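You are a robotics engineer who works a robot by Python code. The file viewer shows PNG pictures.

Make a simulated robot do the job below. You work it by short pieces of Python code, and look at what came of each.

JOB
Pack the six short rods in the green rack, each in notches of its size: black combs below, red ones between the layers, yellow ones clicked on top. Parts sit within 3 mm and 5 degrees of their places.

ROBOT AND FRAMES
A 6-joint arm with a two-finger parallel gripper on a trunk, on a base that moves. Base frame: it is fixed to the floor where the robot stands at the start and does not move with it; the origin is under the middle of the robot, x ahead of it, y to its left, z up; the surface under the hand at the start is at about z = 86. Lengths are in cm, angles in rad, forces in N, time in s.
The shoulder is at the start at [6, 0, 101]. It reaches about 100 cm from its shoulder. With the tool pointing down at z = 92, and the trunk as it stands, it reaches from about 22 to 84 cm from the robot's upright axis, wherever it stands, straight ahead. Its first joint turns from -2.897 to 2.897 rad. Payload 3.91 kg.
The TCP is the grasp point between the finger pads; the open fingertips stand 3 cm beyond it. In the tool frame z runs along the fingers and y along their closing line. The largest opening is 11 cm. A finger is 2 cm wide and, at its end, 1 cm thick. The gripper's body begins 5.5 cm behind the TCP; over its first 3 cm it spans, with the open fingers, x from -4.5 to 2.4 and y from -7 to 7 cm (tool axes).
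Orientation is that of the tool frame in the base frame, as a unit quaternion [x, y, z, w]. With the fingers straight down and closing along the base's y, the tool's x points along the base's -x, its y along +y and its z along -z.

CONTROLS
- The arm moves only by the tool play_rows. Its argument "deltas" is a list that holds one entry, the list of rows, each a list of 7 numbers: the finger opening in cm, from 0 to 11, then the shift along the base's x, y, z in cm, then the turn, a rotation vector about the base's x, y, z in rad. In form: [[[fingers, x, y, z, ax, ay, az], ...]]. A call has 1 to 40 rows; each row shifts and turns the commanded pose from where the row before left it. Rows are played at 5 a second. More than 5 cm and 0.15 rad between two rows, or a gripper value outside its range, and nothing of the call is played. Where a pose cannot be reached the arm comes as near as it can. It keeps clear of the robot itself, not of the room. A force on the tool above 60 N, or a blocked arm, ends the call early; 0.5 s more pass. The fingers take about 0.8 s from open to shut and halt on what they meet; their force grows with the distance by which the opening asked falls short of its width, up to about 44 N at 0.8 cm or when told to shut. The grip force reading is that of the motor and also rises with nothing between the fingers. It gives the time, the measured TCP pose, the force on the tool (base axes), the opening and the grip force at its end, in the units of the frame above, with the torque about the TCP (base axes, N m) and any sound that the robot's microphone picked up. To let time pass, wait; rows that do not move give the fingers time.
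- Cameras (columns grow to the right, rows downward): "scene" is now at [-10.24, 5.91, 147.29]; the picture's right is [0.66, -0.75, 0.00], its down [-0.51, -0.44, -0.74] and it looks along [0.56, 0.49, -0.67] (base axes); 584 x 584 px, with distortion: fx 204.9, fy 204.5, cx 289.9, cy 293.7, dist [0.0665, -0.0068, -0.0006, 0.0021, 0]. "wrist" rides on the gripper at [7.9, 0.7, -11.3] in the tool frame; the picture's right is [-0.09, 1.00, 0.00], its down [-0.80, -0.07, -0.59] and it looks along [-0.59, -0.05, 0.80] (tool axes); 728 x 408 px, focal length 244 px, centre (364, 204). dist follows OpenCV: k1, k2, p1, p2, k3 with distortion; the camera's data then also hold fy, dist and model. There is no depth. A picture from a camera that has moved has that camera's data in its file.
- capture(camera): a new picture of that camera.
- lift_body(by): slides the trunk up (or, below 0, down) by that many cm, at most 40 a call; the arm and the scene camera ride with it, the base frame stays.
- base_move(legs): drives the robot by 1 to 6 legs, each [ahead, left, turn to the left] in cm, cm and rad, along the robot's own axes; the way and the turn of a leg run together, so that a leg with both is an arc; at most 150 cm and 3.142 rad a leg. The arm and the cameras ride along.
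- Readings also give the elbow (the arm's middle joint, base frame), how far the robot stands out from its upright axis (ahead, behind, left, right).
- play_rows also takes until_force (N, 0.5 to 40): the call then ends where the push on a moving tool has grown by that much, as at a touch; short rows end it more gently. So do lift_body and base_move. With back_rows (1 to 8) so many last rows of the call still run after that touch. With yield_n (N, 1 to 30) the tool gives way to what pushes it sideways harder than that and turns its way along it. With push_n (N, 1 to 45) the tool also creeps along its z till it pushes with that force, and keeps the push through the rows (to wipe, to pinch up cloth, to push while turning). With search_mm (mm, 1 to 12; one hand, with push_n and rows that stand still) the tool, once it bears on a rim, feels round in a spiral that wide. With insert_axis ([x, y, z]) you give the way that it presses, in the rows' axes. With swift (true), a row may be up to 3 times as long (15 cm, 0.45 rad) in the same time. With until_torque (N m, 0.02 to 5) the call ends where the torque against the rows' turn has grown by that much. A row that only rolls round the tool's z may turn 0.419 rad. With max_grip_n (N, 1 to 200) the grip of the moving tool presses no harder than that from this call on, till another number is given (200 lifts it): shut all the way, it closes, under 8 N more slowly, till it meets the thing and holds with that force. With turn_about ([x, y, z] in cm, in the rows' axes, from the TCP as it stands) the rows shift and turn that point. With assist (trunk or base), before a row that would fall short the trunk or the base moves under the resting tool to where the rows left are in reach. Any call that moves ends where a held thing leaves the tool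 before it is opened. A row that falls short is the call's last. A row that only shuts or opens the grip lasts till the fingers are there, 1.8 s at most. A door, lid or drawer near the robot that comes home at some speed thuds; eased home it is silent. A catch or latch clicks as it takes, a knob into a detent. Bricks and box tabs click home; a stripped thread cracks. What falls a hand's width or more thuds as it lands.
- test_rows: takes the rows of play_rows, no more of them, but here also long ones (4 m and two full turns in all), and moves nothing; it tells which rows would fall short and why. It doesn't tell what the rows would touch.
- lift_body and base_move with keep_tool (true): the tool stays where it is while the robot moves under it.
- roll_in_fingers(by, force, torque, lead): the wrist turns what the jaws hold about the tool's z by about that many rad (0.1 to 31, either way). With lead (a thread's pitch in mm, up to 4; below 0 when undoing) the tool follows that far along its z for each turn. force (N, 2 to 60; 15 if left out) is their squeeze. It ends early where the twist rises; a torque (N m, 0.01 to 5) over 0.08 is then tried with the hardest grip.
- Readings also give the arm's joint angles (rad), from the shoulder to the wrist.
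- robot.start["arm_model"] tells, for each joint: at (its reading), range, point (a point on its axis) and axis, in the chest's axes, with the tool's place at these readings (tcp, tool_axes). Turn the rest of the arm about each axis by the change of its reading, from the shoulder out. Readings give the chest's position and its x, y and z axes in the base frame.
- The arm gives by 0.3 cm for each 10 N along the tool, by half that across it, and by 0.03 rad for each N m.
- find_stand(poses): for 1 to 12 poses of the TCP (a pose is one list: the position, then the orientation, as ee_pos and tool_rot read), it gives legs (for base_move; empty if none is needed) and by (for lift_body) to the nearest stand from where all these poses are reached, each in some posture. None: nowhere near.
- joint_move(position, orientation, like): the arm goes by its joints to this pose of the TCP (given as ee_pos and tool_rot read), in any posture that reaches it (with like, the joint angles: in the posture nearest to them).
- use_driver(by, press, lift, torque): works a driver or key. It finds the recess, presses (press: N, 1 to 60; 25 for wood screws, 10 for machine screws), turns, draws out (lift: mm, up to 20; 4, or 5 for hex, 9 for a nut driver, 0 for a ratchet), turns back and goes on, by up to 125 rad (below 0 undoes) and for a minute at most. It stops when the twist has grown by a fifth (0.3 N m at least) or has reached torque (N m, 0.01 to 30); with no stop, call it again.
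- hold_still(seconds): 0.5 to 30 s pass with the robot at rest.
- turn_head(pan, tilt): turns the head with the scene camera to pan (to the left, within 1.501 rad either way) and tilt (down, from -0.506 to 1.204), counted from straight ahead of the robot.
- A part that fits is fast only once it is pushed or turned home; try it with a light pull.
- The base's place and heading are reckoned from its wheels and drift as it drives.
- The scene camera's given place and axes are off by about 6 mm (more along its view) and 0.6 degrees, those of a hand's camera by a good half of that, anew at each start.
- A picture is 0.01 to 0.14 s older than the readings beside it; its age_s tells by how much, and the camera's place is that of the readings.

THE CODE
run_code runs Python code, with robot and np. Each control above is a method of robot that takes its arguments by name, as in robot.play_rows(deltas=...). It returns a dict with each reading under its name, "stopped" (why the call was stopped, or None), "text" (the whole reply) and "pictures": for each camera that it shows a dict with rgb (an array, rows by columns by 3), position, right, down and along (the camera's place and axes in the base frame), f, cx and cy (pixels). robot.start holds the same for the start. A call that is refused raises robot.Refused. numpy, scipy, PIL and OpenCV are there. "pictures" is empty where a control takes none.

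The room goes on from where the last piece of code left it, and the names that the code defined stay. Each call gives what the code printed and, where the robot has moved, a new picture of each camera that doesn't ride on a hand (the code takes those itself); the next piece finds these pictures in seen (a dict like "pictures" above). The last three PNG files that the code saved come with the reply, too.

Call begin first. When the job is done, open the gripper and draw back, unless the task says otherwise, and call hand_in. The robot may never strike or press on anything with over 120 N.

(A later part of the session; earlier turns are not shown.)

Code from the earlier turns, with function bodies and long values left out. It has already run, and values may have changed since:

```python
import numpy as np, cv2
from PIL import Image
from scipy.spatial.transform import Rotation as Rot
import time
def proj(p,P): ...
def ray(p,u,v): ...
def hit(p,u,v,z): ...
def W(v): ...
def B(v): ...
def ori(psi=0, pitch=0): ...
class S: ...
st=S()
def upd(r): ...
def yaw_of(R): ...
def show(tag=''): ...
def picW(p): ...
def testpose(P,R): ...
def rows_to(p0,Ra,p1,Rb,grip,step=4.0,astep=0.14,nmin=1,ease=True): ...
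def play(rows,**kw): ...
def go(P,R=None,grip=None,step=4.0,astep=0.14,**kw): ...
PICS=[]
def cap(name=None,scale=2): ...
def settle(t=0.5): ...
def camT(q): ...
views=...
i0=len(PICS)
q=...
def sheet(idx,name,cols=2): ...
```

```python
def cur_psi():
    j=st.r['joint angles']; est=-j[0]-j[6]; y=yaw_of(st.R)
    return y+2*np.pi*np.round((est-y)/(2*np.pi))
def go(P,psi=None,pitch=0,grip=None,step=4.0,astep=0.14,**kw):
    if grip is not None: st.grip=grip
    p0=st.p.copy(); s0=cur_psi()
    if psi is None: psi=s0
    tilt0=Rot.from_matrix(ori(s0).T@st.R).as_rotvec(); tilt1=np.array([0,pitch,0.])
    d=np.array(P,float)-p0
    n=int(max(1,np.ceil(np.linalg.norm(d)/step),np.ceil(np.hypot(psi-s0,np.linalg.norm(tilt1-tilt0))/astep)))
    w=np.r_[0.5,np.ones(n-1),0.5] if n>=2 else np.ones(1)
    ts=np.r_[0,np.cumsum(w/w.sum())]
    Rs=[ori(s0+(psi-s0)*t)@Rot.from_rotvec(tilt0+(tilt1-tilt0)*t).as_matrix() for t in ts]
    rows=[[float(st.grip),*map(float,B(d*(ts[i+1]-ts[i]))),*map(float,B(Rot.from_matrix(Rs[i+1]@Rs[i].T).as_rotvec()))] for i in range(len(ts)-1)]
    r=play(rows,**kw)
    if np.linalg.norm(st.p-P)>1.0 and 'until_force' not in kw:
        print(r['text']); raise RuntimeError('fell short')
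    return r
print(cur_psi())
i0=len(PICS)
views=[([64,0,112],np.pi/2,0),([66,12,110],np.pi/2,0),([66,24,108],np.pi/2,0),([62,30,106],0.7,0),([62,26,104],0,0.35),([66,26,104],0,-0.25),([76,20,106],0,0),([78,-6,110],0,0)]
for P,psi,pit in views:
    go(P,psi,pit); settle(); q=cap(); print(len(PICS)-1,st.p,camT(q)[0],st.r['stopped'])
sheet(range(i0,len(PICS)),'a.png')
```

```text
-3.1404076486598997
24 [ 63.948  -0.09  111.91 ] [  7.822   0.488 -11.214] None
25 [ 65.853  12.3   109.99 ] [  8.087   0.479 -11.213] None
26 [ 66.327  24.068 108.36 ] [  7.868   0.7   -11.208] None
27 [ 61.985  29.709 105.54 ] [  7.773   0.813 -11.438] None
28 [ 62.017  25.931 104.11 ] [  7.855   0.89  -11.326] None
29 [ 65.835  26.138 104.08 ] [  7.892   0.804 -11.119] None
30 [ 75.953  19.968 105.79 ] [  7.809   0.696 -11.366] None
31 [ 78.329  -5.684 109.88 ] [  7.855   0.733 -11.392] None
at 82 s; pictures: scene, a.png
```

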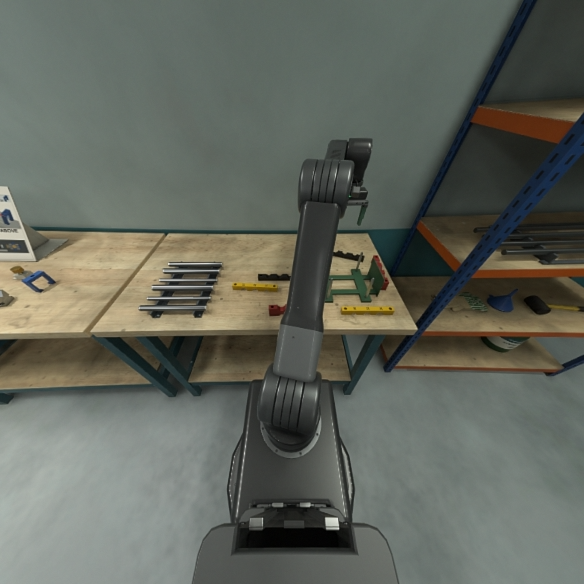

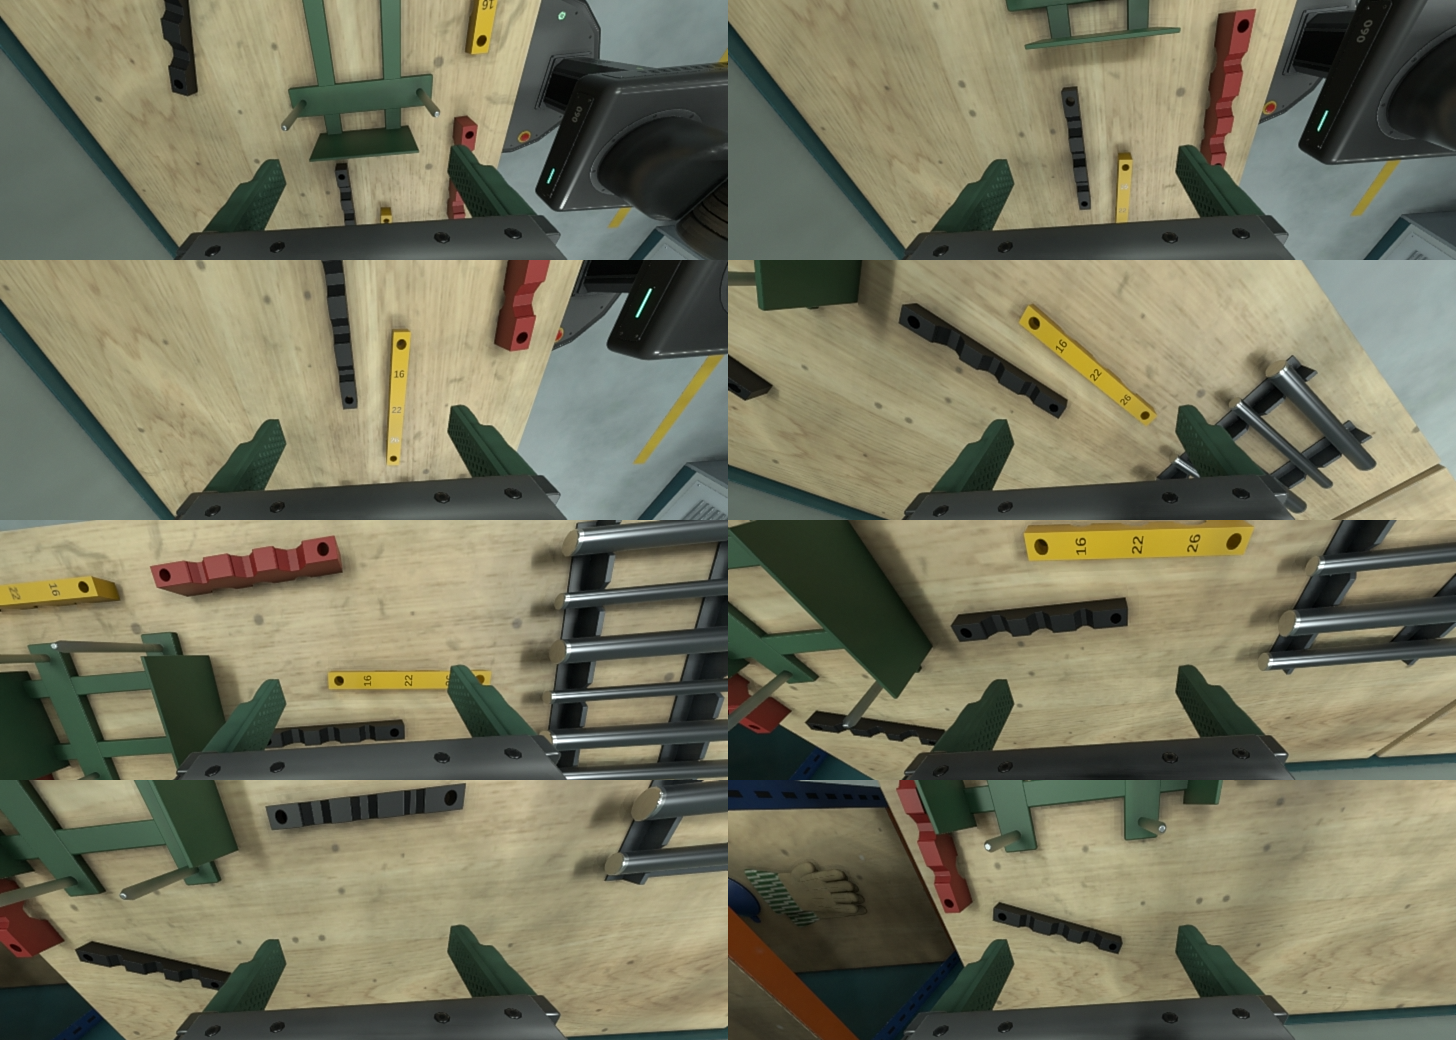

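```python
A0,A1,B0,B1=40.,100.,-32.,82.
def ortho(q,z=86.,res=0.07,box=(A0,A1,B0,B1),interp=cv2.INTER_CUBIC):
    a=np.arange(box[1],box[0],-res); b=np.arange(box[3],box[2],-res)
    aa,bb=np.meshgrid(a,b,indexing='ij')
    P=np.stack([aa,bb,np.full_like(aa,z)],-1)
    dz=(P-q['position'])@q['along']
    uv=proj(q,P).astype(np.float32)
    uv[dz<1]=-100
    im=cv2.remap(q['rgb'],uv[...,0],uv[...,1],interp)
    return im,uv,dz
def woodmask(q):
    im=cv2.GaussianBlur(q['rgb'],(0,0),1.0)
    h=cv2.cvtColor(im,cv2.COLOR_RGB2HSV)
    m=(h[...,0]>=14)&(h[...,0]<=32)&(h[...,1]>35)&(h[...,1]<125)&(h[...,2]>95)
    m[222:]=False
    m=cv2.morphologyEx(m.astype(np.uint8),cv2.MORPH_CLOSE,np.ones((3,3),np.uint8))
    return cv2.erode(m,np.ones((5,5),np.uint8),borderValue=0)
def prep(q,res=0.08,z=86.):
    im,uv,dz=ortho(q,z,res)
    m=cv2.remap(woodmask(q),uv[...,0],uv[...,1],cv2.INTER_NEAREST)
    m[dz>48]=0
    a=A1-res*np.arange(m.shape[0]); b=B1-res*np.arange(m.shape[1])
    m[a<42.8]=0; m[:,b<-28]=0
    g=cv2.cvtColor(im,cv2.COLOR_RGB2GRAY).astype(np.float32); g=np.log(g+10)
    mf=m.astype(np.float32)
    def nb(s): return cv2.GaussianBlur(g*mf,(0,0),s)/(cv2.GaussianBlur(mf,(0,0),s)+1e-4)
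    hp=(nb(1.2)-nb(7))*mf
    return hp,m
use=[1,2,0,7,9,10,11,12,13,19,20,21,22,23,24,25,26,27,28,29,30,31]
t=time.time()
PR={i:prep(PICS[i]) for i in use}
print(time.time()-t)
im=np.vstack([np.hstack([PR[i][0] for i in (1,7)]),np.hstack([PR[i][0] for i in (20,26)])])
Image.fromarray(np.clip(128+im*1500,0,255).astype(np.uint8)).resize((im.shape[1]//2,im.shape[0]//2),Image.LANCZOS).save('a.png')
```

```text
5.123228549957275
at 82 s; pictures: a.png
```

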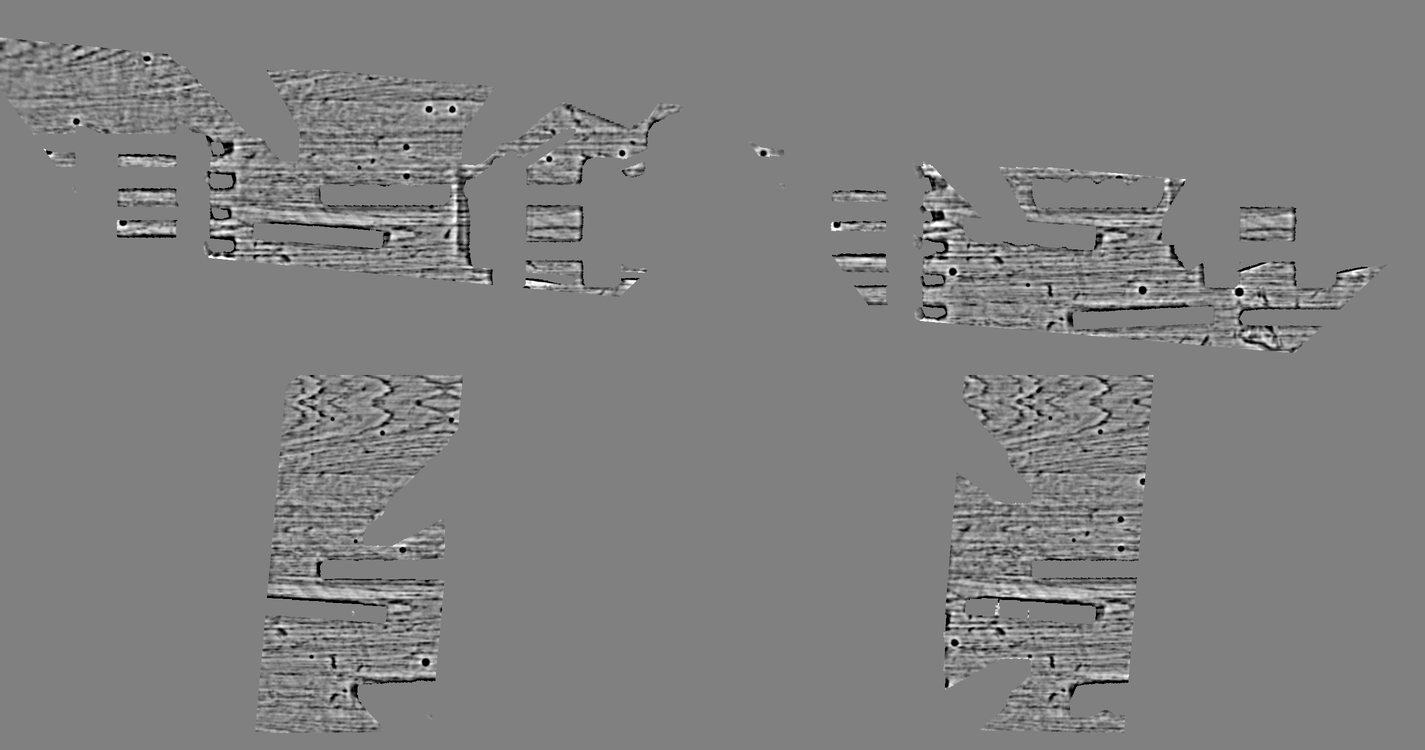

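```python
from scipy.optimize import least_squares
from scipy.sparse import lil_matrix
RES=0.08
def px2w(c,r,z=86.): return np.array([A1-RES*r,B1-RES*c,z])
def match(T,I,r,c,h,s):
    if r-h-s<0 or c-h-s<0 or r+h+s+1>I.shape[0] or c+h+s+1>I.shape[1]: return None
    M=cv2.matchTemplate(I[r-h-s:r+h+s+1,c-h-s:c+h+s+1],T,cv2.TM_CCOEFF_NORMED)
    _,mx,_,(x,y)=cv2.minMaxLoc(M)
    if mx<0.72 or x in(0,2*s) or y in (0,2*s): return None
    dxx=M[y,x-1]-2*mx+M[y,x+1]; dyy=M[y-1,x]-2*mx+M[y+1,x]
    dxy=(M[y+1,x+1]+M[y-1,x-1]-M[y+1,x-1]-M[y-1,x+1])/4
    H=np.array([[dxx,dxy],[dxy,dyy]])
    if np.max(np.linalg.eigvalsh(H))>-0.012: return None
    o=-np.linalg.solve(H,[(M[y,x+1]-M[y,x-1])/2,(M[y+1,x]-M[y-1,x])/2])
    if np.abs(o).max()>1: return None
    return c+x-s+o[0],r+y-s+o[1],mx
def tracks(PR,Q,h=14,s=22,g=18,z=86.):
    full={i:cv2.erode(PR[i][1],np.ones((2*h+1,2*h+1),np.uint8),borderValue=0) for i in PR}
    H,Wd=next(iter(full.values())).shape; obs=[]; pts=[]
    for r in range(h+2,H-h-2,g):
        for c in range(h+2,Wd-h-2,g):
            ok=[i for i in PR if full[i][r,c]]
            if len(ok)<2: continue
            P=px2w(c,r,z)
            ok.sort(key=lambda i:(P-Q[i]['position'])@Q[i]['along'])
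            ref=ok[len(ok)//3]; T=PR[ref][0][r-h:r+h+1,c-h:c+h+1]
            o=[(ref,len(pts),*proj(Q[ref],P))]
            for i in ok:
                if i==ref: continue
                m=match(T,PR[i][0],r,c,h,s)
                if m and full[i][int(round(m[1])),int(round(m[0]))]: o.append((i,len(pts),*proj(Q[i],px2w(m[0],m[1],z))))
            if len(o)>=2: obs+=o; pts.append(P[:2])
    return np.array(obs),np.array(pts)
t=time.time()
Q={i:PICS[i] for i in use}
obs,pts=tracks(PR,Q)
print(obs.shape,pts.shape,time.time()-t,{i:int((obs[:,0]==i).sum()) for i in use})
def camR(q):
    M=np.c_[q['right'],q['down'],q['along']]; U,_,Vt=np.linalg.svd(M); return U@Vt
def BA(obs,pts,use,sp=0.1,sr=0.004,freef=True):
    n=len(use); ix={i:k for k,i in enumerate(use)}
    ci=np.array([ix[int(i)] for i in obs[:,0]]); pi=obs[:,1].astype(int); uv=obs[:,2:]
    C0=np.array([PICS[i]['position'] for i in use]); Rc0=np.array([camR(PICS[i]) for i in use])
    def unpack(x):
        g=x[:13]; d=x[13:13+6*n].reshape(n,6); P=x[13+6*n:].reshape(-1,2)
        Rc=Rot.from_rotvec(d[:,3:]).as_matrix()@Rc0@Rot.from_rotvec(g[3:6]).as_matrix()
        C=C0+Rc0@g[:3]+d[:,:3]
        return g,d,P,C,Rc
    def res(x):
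        g,d,P,C,Rc=unpack(x)
        P3=np.c_[P,86+g[6]+g[7]*(P[:,0]-65)+g[8]*(P[:,1]-10)]
        X=np.einsum('nij,ni->nj',Rc[ci],P3[pi]-C[ci]); xy=X[:,:2]/X[:,2:]
        xy=xy*(1+g[12]*(xy**2).sum(1,keepdims=True))
        e=(xy*(244.4+g[9])+np.array([364+g[10],204+g[11]])-uv)/0.25
        a=np.linalg.norm(e,axis=1,keepdims=True); e=e*np.sqrt(2*np.log1p((a/1.5)**2)*1.5**2/2)/(a+1e-9)
        return np.r_[e.ravel(),(d/np.r_[[sp]*3,[sr]*3]).ravel(),g/np.r_[[0.4]*3,[0.008]*3,2,0.004,0.004,(2 if freef else 0.01),(2 if freef else .5),(2 if freef else .5),(0.02 if freef else 1e-5)]]
    N=13+6*n+2*len(pts); m=len(obs)
    Sp=lil_matrix((2*m+6*n+13,N),dtype=int)
    for k in range(m):
        Sp[2*k:2*k+2,:13]=1; Sp[2*k:2*k+2,13+6*ci[k]:19+6*ci[k]]=1; Sp[2*k:2*k+2,13+6*n+2*pi[k]:15+6*n+2*pi[k]]=1
    for k in range(6*n): Sp[2*m+k,13+k]=1
    for k in range(13): Sp[2*m+6*n+k,k]=1
    from scipy.optimize._numdiff import approx_derivative,group_columns
    from scipy.sparse.linalg import spsolve
    import scipy.sparse as sps
    Sp=Sp.tocsr(); grp=group_columns(Sp)
    x=np.r_[np.zeros(13+6*n),pts.ravel()]; lam=1e-3; r0=res(x)
    for it in range(60):
        J=approx_derivative(res,x,method='2-point',abs_step=1e-6,sparsity=(Sp,grp),f0=r0)
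        Hs=(J.T@J).tocsc(); gr=J.T@r0
        for k in range(8):
            dx=-spsolve(Hs+lam*sps.diags(Hs.diagonal()+1e-3),gr); r1=res(x+dx)
            if r1@r1<r0@r0: break
            lam*=5
        imp=r0@r0-r1@r1
        if imp<=0: break
        x=x+dx; r0=r1; lam=max(lam/10,1e-10)
        if imp<0.02: break
    g,d,P,C,Rc=unpack(x)
    e=np.linalg.norm(r0[:2*m].reshape(-1,2),axis=1)*0.25
    print('it',it,'median px',np.median(e),'90%',np.percentile(e,90)); print('g',np.round(g,4))
    return g,d,P,C,Rc,e
t=time.time()
g,d,P,C,Rc,e=BA(obs,pts,use); print(time.time()-t)
for k,i in enumerate(use): print(i,d[k,:3],d[k,3:]*1000)
```

```text
(7135, 4) (1352, 2) 2.508366107940674 {1: 432, 2: 205, 0: 334, 7: 221, 9: 144, 10: 141, 11: 315, 12: 173, 13: 277, 19: 399, 20: 366, 21: 361, 22: 271, 23: 271, 24: 283, 25: 350, 26: 381, 27: 396, 28: 223, 29: 486, 30: 572, 31: 534}
it 29 median px 0.05974085791817136 90% 0.1558996753906304
g [-0.047  0.385 -0.07   0.001  0.003 -0.006 -0.196 -0.     0.001 -0.223 -0.49  -0.72   0.   ]
17.67208981513977
1 [-0.046  0.086  0.014] [-0.588 -0.056  0.404]
2 [0.05  0.037 0.015] [ 0.471  0.401 -0.074]
0 [0.006 0.026 0.05 ] [-0.119 -0.062 -0.51 ]
7 [ 0.045  0.012 -0.044] [ 1.158 -0.345 -0.54 ]
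9 [0.048 0.03  0.052] [-0.246 -1.184 -0.046]
10 [ 0.006 -0.132  0.006] [-1.113 -0.333  1.042]
11 [ 0.013 -0.08  -0.049] [-0.726  0.552 -0.482]
12 [-0.038  0.112  0.057] [1.203 1.931 0.632]
13 [0.111 0.061 0.022] [ 0.866 -0.47   0.193]
19 [-0.038 -0.055  0.018] [0.956 0.351 0.225]
20 [0.052 0.007 0.031] [0.373 0.436 1.194]
21 [-0.089 -0.049  0.023] [0.303 1.024 0.914]
22 [ 0.079 -0.047 -0.032] [ 0.236  0.058 -0.136]
23 [-0.025 -0.028 -0.019] [ 0.046  0.222 -1.372]
24 [-0.104 -0.027  0.066] [ 0.664 -0.075 -0.171]
25 [-0.055  0.115 -0.028] [ 0.586 -1.109 -0.22 ]
26 [ 0.    -0.019 -0.045] [ 0.594  0.09  -1.386]
27 [ 0.009 -0.042 -0.023] [ 1.722 -0.416  2.13 ]
28 [-0.008 -0.069 -0.074] [-0.661  0.612 -0.14 ]
29 [-0.016  0.003  0.056] [ 1.177  0.041 -0.846]
30 [0.042 0.031 0.009] [ 1.335 -0.546  1.103]
31 [-0.038  0.031 -0.104] [-0.314 -0.353 -0.058]
at 82 s; pictures: none, as the robot has not moved
```

```python
for q in PICS: q['cx']=363.5; q['cy']=203.5
def setpose(q,C,Rc,f=244.3,cx=363.5,cy=203.4):
    o=dict(q); o.update(position=C,right=Rc[:,0],down=Rc[:,1],along=Rc[:,2],f=f,cx=cx,cy=cy); return o
G=g.copy(); FF=244.4+G[9]; CX=364+G[10]; CY=204+G[11]
Q={i:setpose(PICS[i],C[k],Rc[k],FF,CX,CY) for k,i in enumerate(use)}
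print(G[7:9]*1000)
hs=np.array([Q[i]['tR'].T@(Q[i]['position']-Q[i]['tp']) for i in use])
hr=Rot.from_matrix([Q[i]['tR'].T@camR(Q[i]) for i in use])
print(hs.mean(0),hs.std(0),(hr*hr.mean().inv()).as_rotvec().std(0))
hs0=np.array([camT(PICS[i])[0] for i in use]); print(hs0.mean(0),hs0.std(0))
HE_t=hs.mean(0); HE_R=hr.mean().as_matrix()
def zb(a,b): return 86+G[6]+G[7]*(a-65)+G[8]*(b-10)
def ortho(q,z=None,res=0.07,box=(A0,A1,B0,B1),interp=cv2.INTER_CUBIC,h=0):
    a=np.arange(box[1],box[0],-res); b=np.arange(box[3],box[2],-res)
    aa,bb=np.meshgrid(a,b,indexing='ij')
    P=np.stack([aa,bb,zb(aa,bb)+h if z is None else np.full_like(aa,z)],-1)
    dz=(P-q['position'])@q['along']
    uv=proj(q,P).astype(np.float32)
    uv[dz<1]=-100
    return cv2.remap(q['rgb'],uv[...,0],uv[...,1],interp),uv,dz
def build(Q):
    acc=0;ws=0
    for i in Q:
        hp,m=prep(Q[i],z=None); _,_,dz=ortho(Q[i],None,RES)
        w=np.clip(cv2.distanceTransform(m,cv2.DIST_L2,3)/12,0,1)**2/np.maximum(dz,15)**3*1e4
        acc=acc+hp*w; ws=ws+w
    return (acc/(ws+1e-3)).astype(np.float32),(ws>0.03).astype(np.uint8)
MAP,MM=build(Q)
Image.fromarray(np.clip(128+MAP*1500,0,255).astype(np.uint8)).save('a.png')
def prior(q):
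    R1=camR(q); C1=q['position']+R1@G[:3]; R1=R1@Rot.from_rotvec(G[3:6]).as_matrix()
    C2=q['tp']+q['tR']@HE_t
    return setpose(q,0.7*C1+0.3*C2,R1,FF,CX,CY)
def loc(q,h=13,s=8,gs=14,verbose=False,mask=None):
    o=prior(q); C0=o['position'].copy(); Rc0=camR(o)
    hp,m=prep(o,z=None)
    full=cv2.erode(m&MM,np.ones((2*h+1,2*h+1),np.uint8),borderValue=0)
    X=[];U=[]
    for r in range(h+s+2,full.shape[0]-h-s-2,gs):
        for c in range(h+s+2,full.shape[1]-h-s-2,gs):
            if not full[r,c]: continue
            mt=match(hp[r-h:r+h+1,c-h:c+h+1],MAP,r,c,h,s)
            if mt:
                a=px2w(c,r);a[2]=zb(*a[:2]); b=px2w(mt[0],mt[1]); b[2]=zb(*b[:2])
                X.append(b);U.append(proj(o,a))
    n=len(X); med=9
    if n>=8:
        X=np.array(X);U=np.array(U)
        def f(x):
            oo=setpose(o,C0+x[:3],Rot.from_rotvec(x[3:]).as_matrix()@Rc0,FF,CX,CY)
            return np.r_[((proj(oo,X)-U)/0.2).ravel(),x/np.r_[[0.06]*3,[0.001]*3]]
        sol=least_squares(f,np.zeros(6),loss='soft_l1',x_scale=np.r_[[0.1]*3,[0.003]*3]); x=sol.x
        o=setpose(o,C0+x[:3],Rot.from_rotvec(x[3:]).as_matrix()@Rc0,FF,CX,CY)
        med=np.median(np.linalg.norm(proj(o,X)-U,axis=1))
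    o['TR']=camR(o)@HE_R.T; o['TP']=o['position']-o['TR']@HE_t; o['n']=n; o['med']=med
    if verbose: print('loc n',n,'med %.2f'%med,'TCP',o['TP'],'read',q['tp'],'yaw %.4f'%yaw_of(o['TR']),'z',np.round(o['TR'][:2,2],4))
    return o
for i in [3,4,5,6,8,14,15,16,17,18,1,20]:
    o=loc(PICS[i],verbose=True)
    if i in Q: print(o['position']-Q[i]['position'])
    else: Q[i]=o
```

```text
[-0.043  0.653]
[  7.612   0.653 -11.511] [0.095 0.094 0.074] [0.001 0.002 0.001]
[  7.875   0.724 -11.225] [0.1   0.124 0.087]
loc n 471 med 0.08 TCP [ 61.987  58.146 115.722] read [ 61.882  58.089 115.77 ] yaw 0.0017 z [-0.    -0.005]
loc n 478 med 0.07 TCP [ 62.002  58.158 115.722] read [ 61.898  58.114 115.76 ] yaw 0.0018 z [-0.001 -0.005]
loc n 474 med 0.07 TCP [ 62.005  58.154 115.72 ] read [ 61.893  58.106 115.76 ] yaw 0.0017 z [-0.001 -0.005]
loc n 394 med 0.10 TCP [ 55.971  21.533 104.009] read [ 55.884  21.391 104.14 ] yaw 0.0020 z [-0.002  0.001]
loc n 396 med 0.10 TCP [ 55.965  21.53  104.024] read [ 55.879  21.382 104.15 ] yaw 0.0018 z [-0.001  0.002]
loc n 522 med 0.09 TCP [ 63.973  -3.765 112.98 ] read [ 63.84   -3.958 113.03 ] yaw 3.0111 z [-0.003  0.005]
loc n 536 med 0.08 TCP [ 63.995  -3.728 112.892] read [ 63.81   -3.856 112.95 ] yaw 3.0111 z [-0.003  0.005]
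loc n 519 med 0.09 TCP [ 63.927  -3.754 112.916] read [ 63.706  -3.909 112.99 ] yaw 3.0112 z [0.005 0.015]
loc n 533 med 0.09 TCP [ 63.925  -3.755 112.912] read [ 63.714  -3.914 112.99 ] yaw 3.0111 z [0.005 0.015]
loc n 537 med 0.08 TCP [ 63.847  -3.813 112.829] read [ 63.784  -3.84  112.87 ] yaw 3.0022 z [0.004 0.015]
loc n 825 med 0.07 TCP [ 66.179  22.016 110.165] read [ 66.135  22.037 110.25 ] yaw -0.0059 z [-0.003  0.004]
[-0.002  0.002  0.002]
loc n 712 med 0.06 TCP [ 61.886  29.84  106.067] read [ 61.941  29.808 106.06 ] yaw -1.5697 z [0.001 0.002]
[-0.001  0.002 -0.001]
at 82 s; pictures: a.png
```

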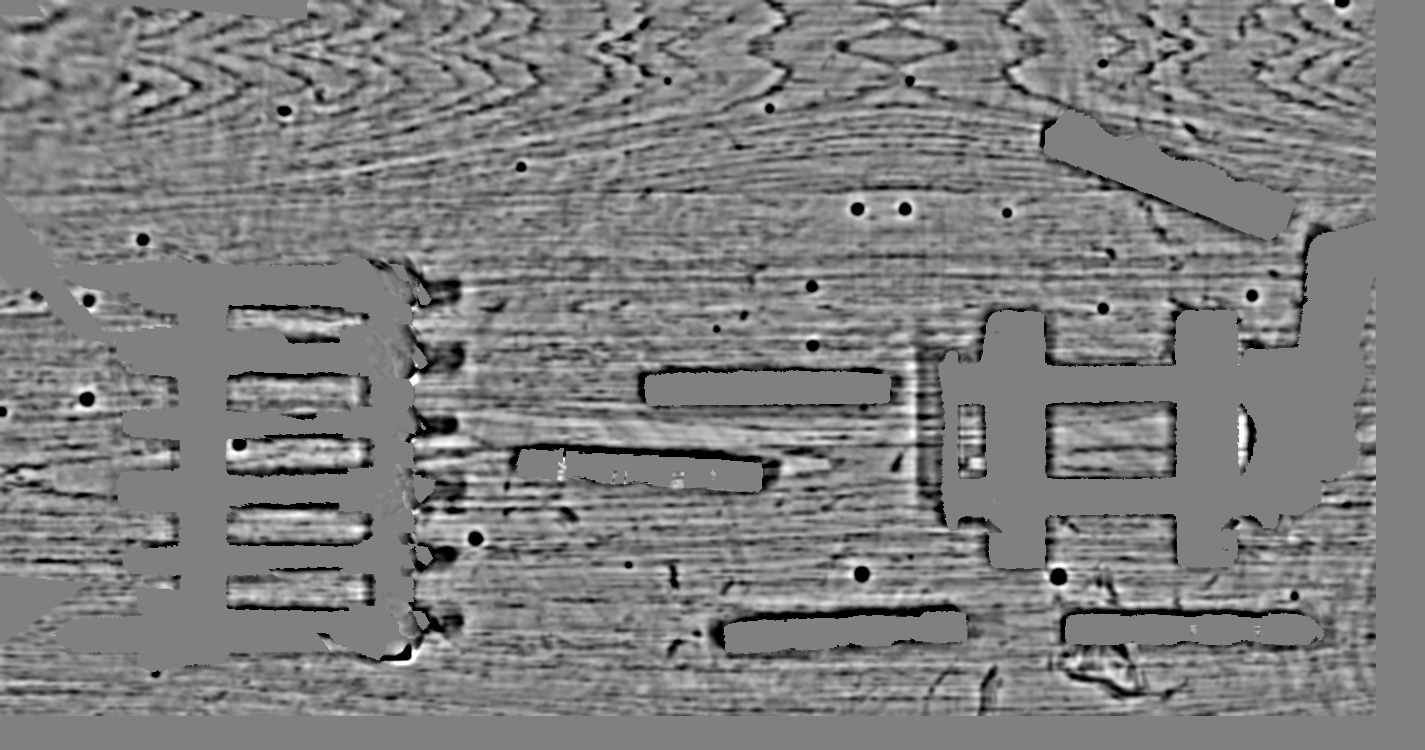

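```python
def look(name=None,scale=2,verbose=True):
    settle(); q=cap(name,scale); o=loc(q,verbose=verbose); o['i']=len(PICS)-1; Q[o['i']]=o; st.o=o; return o
go([84,-11,106],0); look('a.png')
go([72,-16,108],0); look('b.png')
go([66,-16,110],0); look()
go([70,-14,112],-np.pi/2); look('c.png')
print(len(PICS))
```

```text
loc n 735 med 0.08 TCP [ 83.855 -11.274 106.245] read [ 83.796 -11.302 106.42 ] yaw -0.0002 z [0.002 0.003]
loc n 595 med 0.08 TCP [ 72.136 -15.891 107.875] read [ 72.009 -15.945 107.87 ] yaw -0.0001 z [-0.004 -0.004]
loc n 517 med 0.08 TCP [ 66.055 -16.034 110.086] read [ 66.007 -16.112 110.1  ] yaw -0.0001 z [-0.002  0.005]
loc n 282 med 0.08 TCP [ 70.13  -13.797 111.851] read [ 70.084 -13.917 111.95 ] yaw -1.5755 z [-0.008 -0.002]
36
at 91 s; pictures: scene, a.png, b.png, c.png
```

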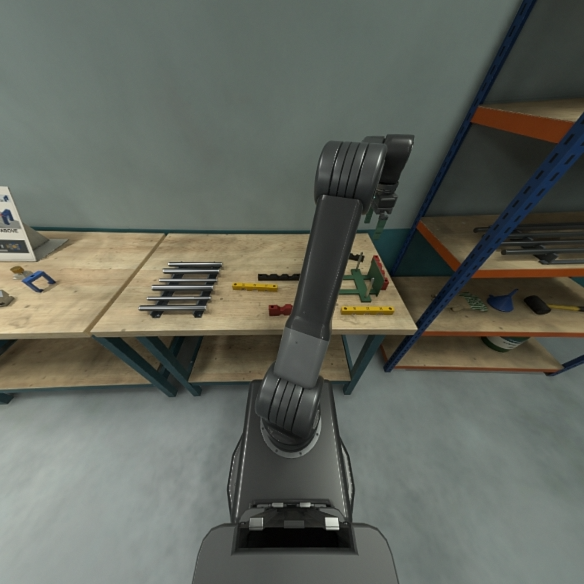

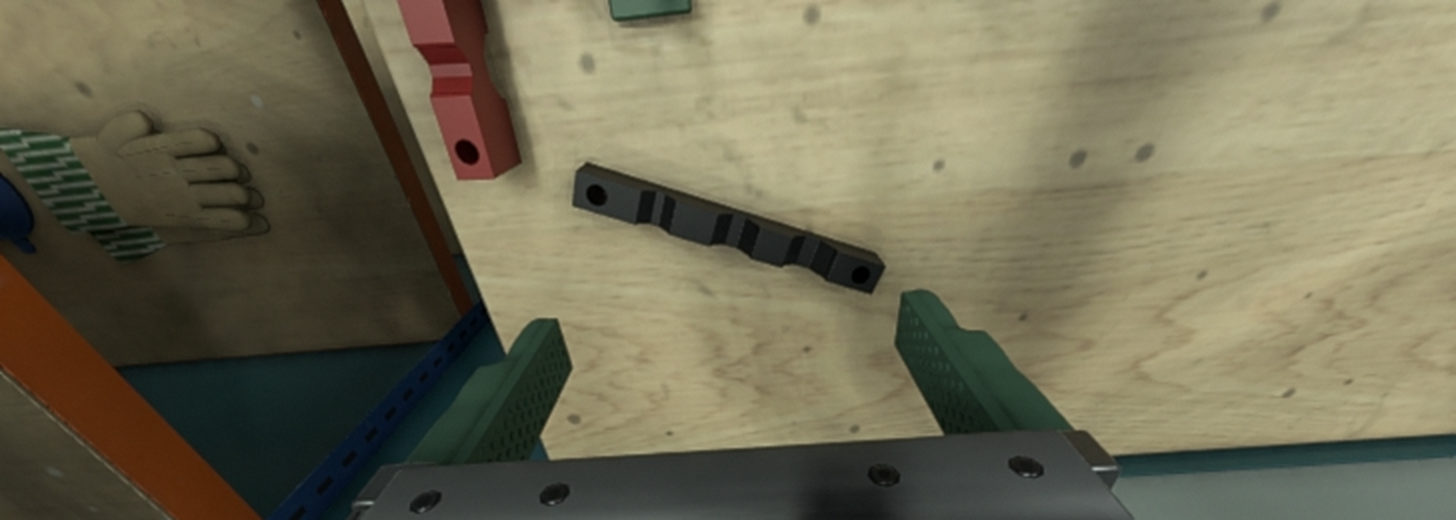

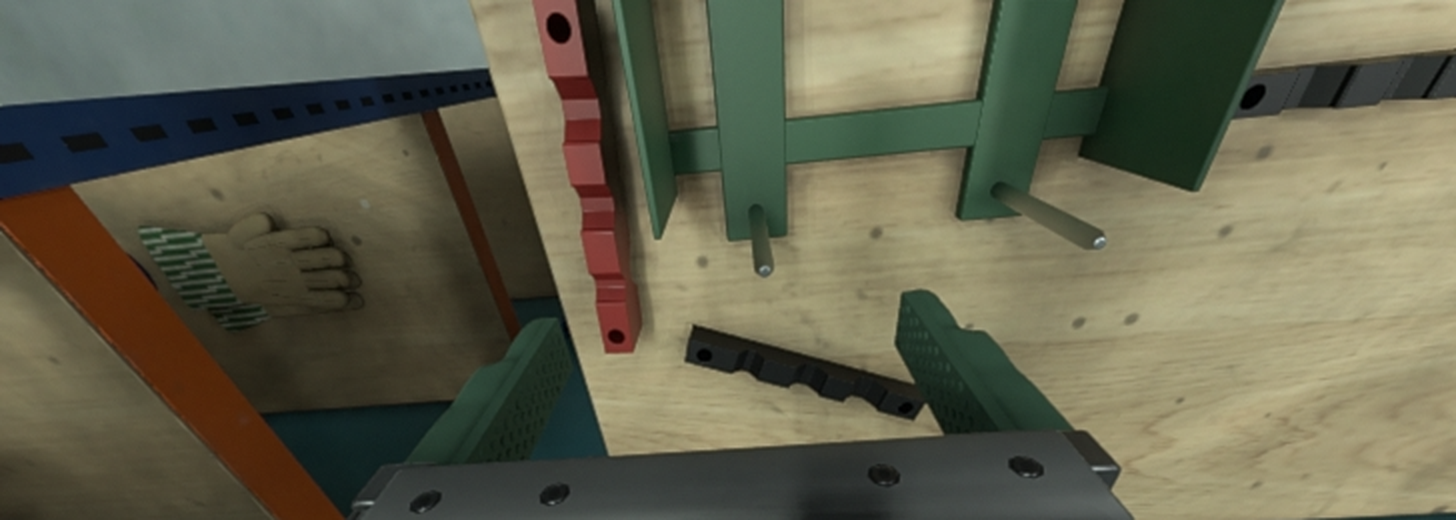

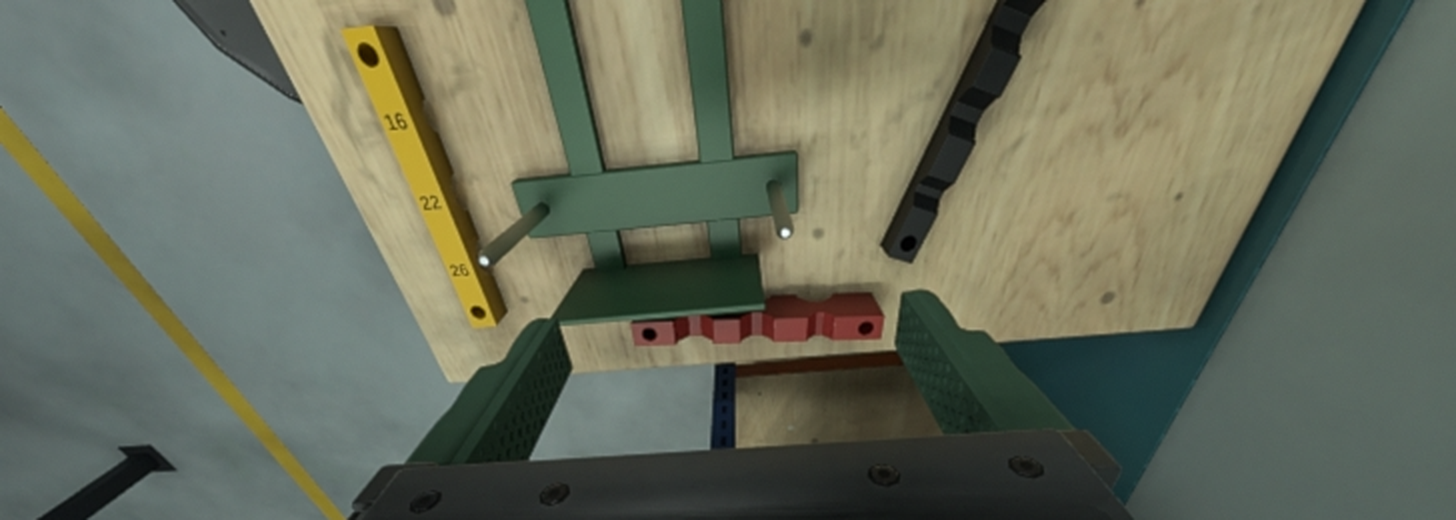

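```python
def tri(L,ret=False):
    A=np.zeros((3,3));b=np.zeros(3)
    for q,u,v in L:
        d=ray(q,u,v);M=np.eye(3)-np.outer(d,d);A+=M;b+=M@q['position']
    X=np.linalg.solve(A,b); e=[np.linalg.norm(proj(q,X)-[u,v]) for q,u,v in L]
    return (X,np.array(e)) if ret else X
def t2(*L): 
    X,e=tri([(Q[i],(x+.5)/2-.5,(y+.5)/2-.5) for i,x,y in L],True); return X,e
print('post far right',t2((33,765,270),(35,786,233),(0,644,322)))
print('post far left',t2((33,1099,241),(0,867,305),(1,382,385)))
print('post near right',t2((35,485,261),(0,581,17)))
print('post near left',t2((1,173,44),(7,232,338)))
print('wall R top far',t2((33,657,237),(35,765,310),(0,576,296)))
print('wall R top near',t2((35,561,323),(0,506,60)))
print('wall L top far',t2((33,1199,189),(0,938,268),(1,473,341)))
print('wall L top near',t2((0,982,9),(1,347,68),(7,395,330)))
print('r2 far hole',t2((32,466,152),(33,616,337),(35,865,327)))
print('r2 near hole',t2((33,559,28),(35,649,334),(0,503,154)))
print('k2 R hole',t2((32,596,195),(33,704,355),(35,908,243)))
print('k2 L hole',t2((32,861,274),(33,906,408),(0,792,413)))
print('k1 R hole',t2((1,590,251),(0,1001,195),(7,613,422)))
print('k1 L hole',t2((1,832,227),(0,1229,174),(7,848,405)))
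print('y1 R hole',t2((1,729,117),(0,1185,69),(7,751,321)))
print('y1 L hole',t2((1,1009,109),(0,1437,64),(7,1022,316)))
print('r1 R hole',t2((7,377,123),(9,595,394),(10,1044,340)))
print('r1 L hole',t2((7,737,64),(9,884,362),(10,1351,304)))
print('y2 R hole',t2((9,176,402),(10,593,356),(35,478,312)))
print('y2 L hole',t2((9,426,385),(10,850,337),(35,368,55)))
print('rail corner',t2((33,957,219),(0,814,274)),t2((33,727,240),(35,798,210)))
```

```text
post far right (array([ 73.015, -14.294,  97.191]), array([0.446, 0.704, 0.347]))
post far left (array([72.874,  0.752, 97.293]), array([0.646, 0.415, 0.504]))
post near right (array([ 56.588, -14.441,  97.161]), array([0.467, 0.48 ]))
post near left (array([56.496,  0.654, 97.304]), array([0.246, 0.214]))
wall R top far (array([ 71.757, -19.448,  94.989]), array([0.333, 2.092, 1.608]))
wall R top near (array([ 57.941, -20.257,  93.154]), array([1.042, 1.203]))
wall L top far (array([71.559,  5.954, 95.146]), array([0.051, 0.297, 0.368]))
wall L top near (array([57.767,  5.797, 95.064]), array([0.272, 0.735, 0.682]))
r2 far hole (array([ 79.464, -24.084,  90.206]), array([0.394, 0.255, 0.446]))
r2 near hole (array([ 63.065, -23.33 ,  89.994]), array([0.58 , 0.219, 0.316]))
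k2 R hole (array([ 82.42 , -18.569,  88.343]), array([0.092, 0.023, 0.052]))
k2 L hole (array([88.299, -3.28 , 88.495]), array([0.057, 0.233, 0.154]))
k1 R hole (array([68.88 , 12.42 , 88.467]), array([0.031, 0.038, 0.048]))
k1 L hole (array([68.757, 28.833, 88.39 ]), array([0.157, 0.236, 0.179]))
y1 R hole (array([61.857, 22.533, 88.442]), array([0.307, 0.098, 0.257]))
y1 L hole (array([62.898, 38.933, 88.357]), array([0.06 , 0.165, 0.123]))
r1 R hole (array([49.847,  6.164, 90.183]), array([0.108, 0.047, 0.045]))
r1 L hole (array([48.96 , 22.522, 90.225]), array([0.172, 0.2  , 0.158]))
y2 R hole (array([ 49.653, -21.176,  88.36 ]), array([0.306, 0.294, 0.17 ]))
y2 L hole (array([49.644, -4.785, 88.374]), array([0.239, 0.253, 0.15 ]))
rail corner (array([74.771, -1.141, 86.319]), array([0.341, 0.255])) (array([ 74.882, -16.243,  86.193]), array([0.252, 0.227]))
at 91 s; pictures: none, as the robot has not moved
```

```python
def patch(q,O,e1,e2,r1,r2,res):
    # picture of the plane O+s*e1+t*e2 ; columns s, rows t
    s=np.arange(r1[0],r1[1]+res/2,res);t=np.arange(r2[0],r2[1]+res/2,res)
    P=np.asarray(O)+s[None,:,None]*np.asarray(e1)+t[:,None,None]*np.asarray(e2)
    uv=proj(q,P).astype(np.float32); uv[((P-q['position'])@q['along'])<1]=-100
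    return cv2.remap(q['rgb'],uv[...,0],uv[...,1],cv2.INTER_CUBIC),s,t
def occl(q,X):
    u,v=proj(q,X)
    if (X-q['position'])@q['along']<3 or u<8 or u>720 or v<6 or v>210: return True
    return False
def holept(q,X,rad=0.75):
    im,s,t=patch(q,X,[1,0,0],[0,1,0],(-rad,rad),(-rad,rad),0.02)
    gI=im.astype(float).max(2); rr=np.hypot(s[None],t[:,None])
    ring=gI[(rr>rad-0.1)&(rr<rad)]; hi=np.median(ring); lo=np.percentile(gI[rr<0.35],80)
    if lo>0.75*hi or np.percentile(ring,5)<0.8*hi or np.percentile(ring,95)>1.2*hi: return None
    w=np.clip((hi*0.93-gI)/(hi*0.93-lo),0,1)*(rr<rad-0.05)
    c=np.array([(w*s[None]).sum(),(w*t[:,None]).sum(),0])/w.sum()
    dia=2*np.sqrt((w>0.45).sum()*0.0004/np.pi)
    return X+c,dia
def refine_hole(X,ids):
    X=np.array(X,float)
    for it in range(3):
        L=[];ds=[]
        for i in ids:
            q=Q[i]
            if occl(q,X) or np.linalg.norm(X-q['position'])>45: continue
            h=holept(q,X)
            if h and 0.8<h[1]<1.3: L.append((q,*proj(q,h[0])));ds.append(h[1])
        X,e=tri(L,True)
        L=[l for l,k in zip(L,e) if k<max(0.3,2.5*np.median(e))]; X,e=tri(L,True)
    return X,len(L),np.median(e),np.median(ds)
H0=dict(r2=([63.065,-23.33,90.1],[79.464,-24.084,90.2]),k2=([82.42,-18.569,88.4],[88.3,-3.28,88.4]),k1=([68.88,12.42,88.44],[68.757,28.833,88.4]),y1=([61.857,22.533,88.4],[62.898,38.933,88.4]),r1=([49.847,6.164,90.2],[48.96,22.522,90.2]),y2=([49.653,-21.176,88.36],[49.644,-4.785,88.37]))
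HOL={}
for n in H0:
    a=[refine_hole(X,list(Q)) for X in H0[n]]; HOL[n]=np.array([x[0] for x in a]); print(n,a,np.linalg.norm(HOL[n][0]-HOL[n][1]))
def combframe(n):
    a,b=HOL[n]; O=(a+b)/2; e=b-a; e[2]=0; e/=np.linalg.norm(e); return O,e,np.cross([0,0,1],e)
def ruler(im,s,label=''):
    im=np.vstack([im,np.full((16,im.shape[1],3),255,np.uint8)])
    for k in np.arange(np.ceil(s[0]),s[-1]+.01,0.5):
        x=int(round((k-s[0])/(s[1]-s[0]))); cv2.line(im,(x,im.shape[0]-16),(x,im.shape[0]-(8 if k%1==0 else 12)),(0,0,0),1)
        if k%1==0: cv2.putText(im,'%d'%k,(x+2,im.shape[0]-3),0,0.35,(0,0,0),1)
    cv2.putText(im,label,(3,14),0,0.5,(0,0,255),1); return im
def gam(im,gm): return (255*(im/255.)**gm).astype(np.uint8)
ims=[]
for n,i in [('k1',30),('k2',32),('r1',7),('r2',33),('r2',35),('y1',29)]:
    O,e,nn=combframe(n); im,s_,t_=patch(Q[i],O,e,-nn,(-10,10),(-1.3,1.3),1/70)
    ims.append(ruler(gam(im,0.55 if n[0]=='k' else 0.8),s_,n))
Image.fromarray(np.vstack(ims)).save('a.png')
```

```text
r2 [(array([ 63.09 , -23.279,  90.145]), 12, np.float64(0.05485158716195879), np.float64(1.1017737972091919)), (array([ 79.476, -24.132,  90.126]), 5, np.float64(0.018399175621460134), np.float64(1.071187881613365))] 16.40784315216798
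k2 [(array([ 82.414, -18.571,  88.351]), 6, np.float64(0.06376854311689412), np.float64(1.1055650586824926)), (array([88.393, -3.294, 88.366]), 5, np.float64(0.056329478853600734), np.float64(1.1081120055944664))] 16.40499503083867
k1 [(array([68.922, 12.429, 88.379]), 16, np.float64(0.04131658013761588), np.float64(1.1221557770170572)), (array([68.77 , 28.838, 88.385]), 12, np.float64(0.06458417716020631), np.float64(1.1080891050884691))] 16.41012562465634
y1 [(array([61.854, 22.532, 88.388]), 14, np.float64(0.04642333227768528), np.float64(1.124748316210531)), (array([62.895, 38.9  , 88.406]), 12, np.float64(0.028645695145579443), np.float64(1.1109807813177999))] 16.40125727301823
r1 [(array([49.832,  6.138, 90.18 ]), 17, np.float64(0.04587466055101107), np.float64(1.0799478797504114)), (array([48.964, 22.521, 90.183]), 10, np.float64(0.05678289806308323), np.float64(1.1243576166291374))] 16.40531858566932
y2 [(array([ 49.645, -21.181,  88.361]), 5, np.float64(0.03800824085609174), np.float64(1.0685697093397764)), (array([49.634, -4.778, 88.377]), 18, np.float64(0.04950019861444932), np.float64(1.1016499650365077))] 16.402833924632187
at 91 s; pictures: a.png
```

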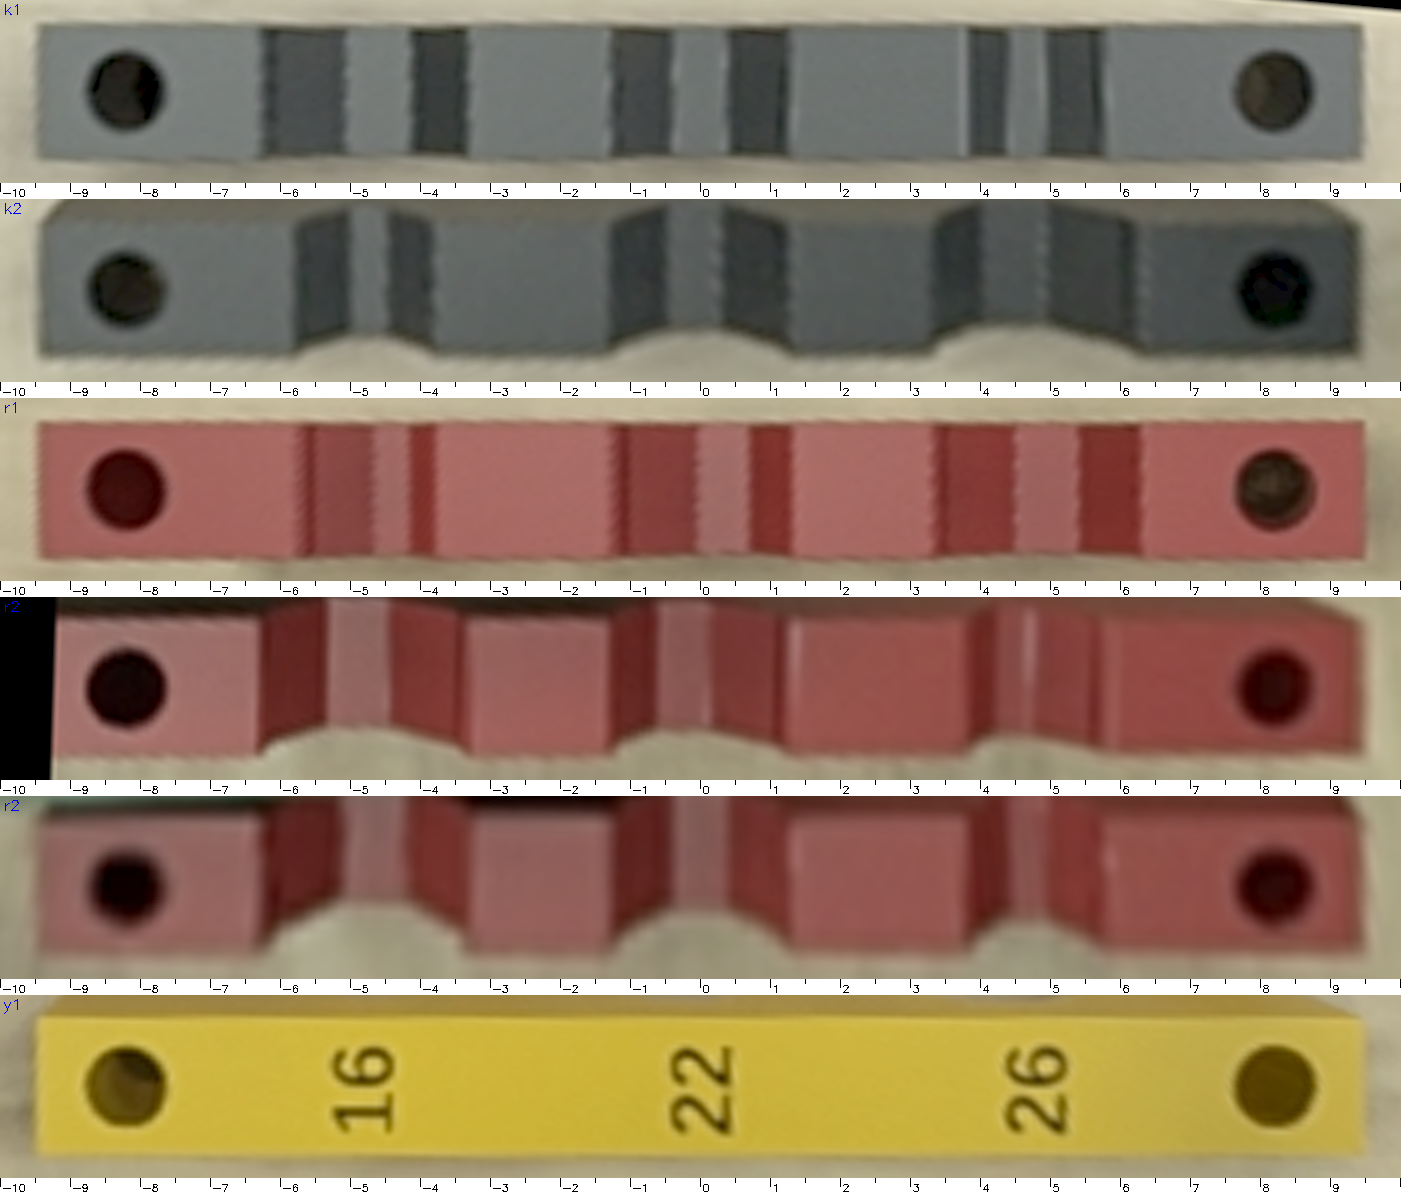

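```python
go([66,-4,112],0); go([40,14,98],0,-0.3); o=look(); iS=o['i']
go([48,30,106],0); 
go([52,57,108],0); o=look('b.png'); iR1=o['i']
go([66,57,108],0); o=look(); iR2=o['i']
go([78,57,108],0); o=look(); iR3=o['i']
go([63,56,112],np.pi/2); o=look('c.png'); iR4=o['i']
ims=[]
for n,i,hh in [('r1',iS,4.4),('r1',9,4.4),('r2',35,4.4),('r2',32,4.4),('y2',10,2.6),('y1',iS,2.6),('k1',iS,2.6)]:
    O,e,nn=combframe(n); sg=np.sign((Q[i]['position']-O)@nn)
    im,s_,t_=patch(Q[i],O+sg*nn*0.97,e,[0,0,-1],(-10,10),(-0.3,hh+0.3),1/50)
    ims.append(ruler(gam(im,0.55 if n[0]=='k' else 0.8),s_,n))
Image.fromarray(np.vstack(ims)).save('a.png')
```

```text
loc n 360 med 0.12 TCP [39.876 13.982 97.763] read [39.886 13.963 97.78 ] yaw -0.0015 z [0.301 0.002]
loc n 455 med 0.10 TCP [ 52.558  57.356 107.83 ] read [ 52.614  57.39  107.75 ] yaw 0.0011 z [-0.003  0.002]
loc n 622 med 0.08 TCP [ 65.94   56.716 108.266] read [ 66.022  56.593 108.26 ] yaw 0.0006 z [0.001 0.   ]
time: 105.1
ee_pos: [34.57, 89.27, 107.88]
tool_rot: [-0.276, 0.961, 0.0, 0.001]
force: [-0.1, 0.4, 0.3]
ft_torque: [0.02, -0.02, -0.02]
grip_width: 11.03
grasp_force: 0.0
joint angles: [-0.672, 1.194, 0.0, 0.042, 0.0, 1.902, 0.675]
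elbow: [17.05, 57.37, 121.66]
out of reach, approached as far as the arm can: row 4 (row 4: joint 3 at its end (1 is at the shoulder); short by 0.8 cm and 0.0 rad)
joints allow a turn about the tool's z of: [2.269, -3.665]
trunk travel left (down, up): [-42.5, 11.5]
robot x, y, heading: [-0.65, 17.95, 0.564]
stands out: [73.0, 28.0, 51.5, 28.0]
chest position: [-0.77, 18.31, 100.95]
chest axes: [[0.8445, 0.5356, -0.0015], [-0.5356, 0.8445, -0.0016], [0.0005, 0.0022, 1.0]]
head pan, tilt: [0.0, 0.801]
Traceback (most recent call last):
  File "code15", line 6, in <module>
    go([78,57,108],0); o=look(); iR3=o['i']
    ~~^^^^^^^^^^^^^^^
  File "code8", line 18, in go
    print(r['text']); raise RuntimeError('fell short')
                      ^^^^^^^^^^^^^^^^^^^^^^^^^^^^^^^^
RuntimeError: fell short
at 105 s; pictures: scene, b.png
```

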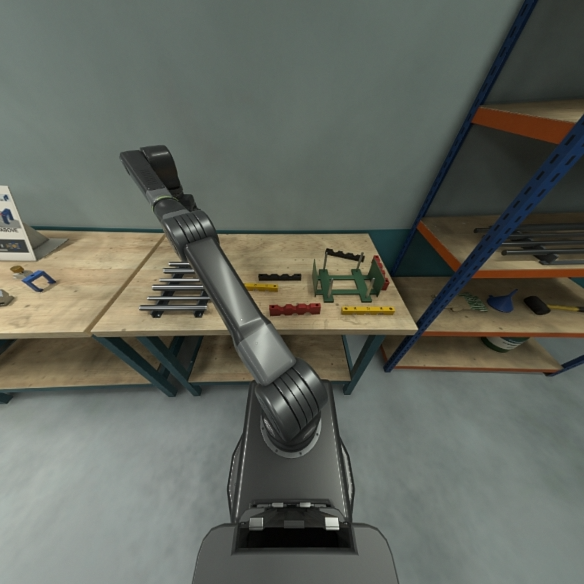

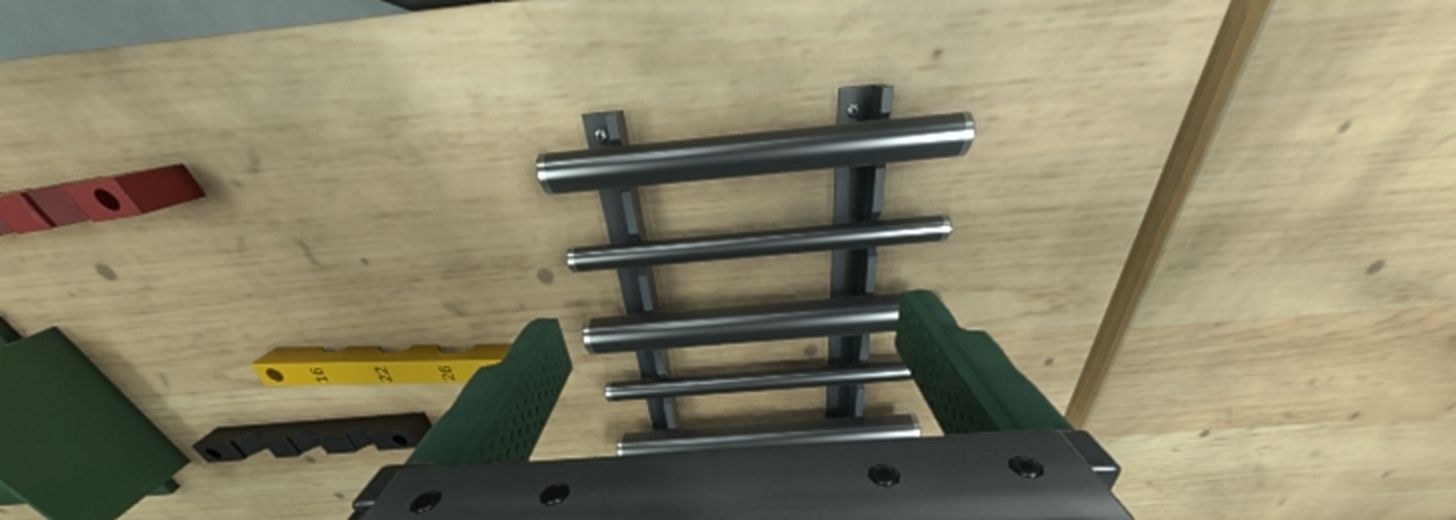

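```python
o=look(); iR3=o['i']
go([63,52,110],np.pi/2); o=look('c.png'); iR4=o['i']
go([63,62,110],np.pi/2); o=look('b.png'); iR5=o['i']
ims=[]
for n,i,hh in [('r1',iS,4.4),('r1',9,4.4),('r2',35,4.4),('r2',32,4.4),('y2',10,2.6),('y1',iS,2.6),('k1',iS,2.6)]:
    O,e,nn=combframe(n); sg=np.sign((Q[i]['position']-O)@nn)
    im,s_,t_=patch(Q[i],O+sg*nn*0.97,e,[0,0,-1],(-10,10),(-0.3,hh+0.3),1/50)
    ims.append(ruler(gam(im,0.55 if n[0]=='k' else 0.8),s_,n))
Image.fromarray(np.vstack(ims)).save('a.png')
print(iS,iR1,iR2,iR3,iR4,iR5)
```

```text
loc n 943 med 0.08 TCP [ 77.     57.185 107.87 ] read [ 77.045  57.132 107.8  ] yaw 0.0006 z [0.001 0.001]
loc n 425 med 0.08 TCP [ 63.101  52.033 109.992] read [ 63.042  52.029 109.99 ] yaw 1.5750 z [-0.005  0.001]
loc n 425 med 0.09 TCP [ 62.908  62.009 110.037] read [ 62.895  62.024 109.97 ] yaw 1.5742 z [-0.005  0.001]
36 37 38 39 40 41
at 111 s; pictures: scene, c.png, b.png, a.png
```

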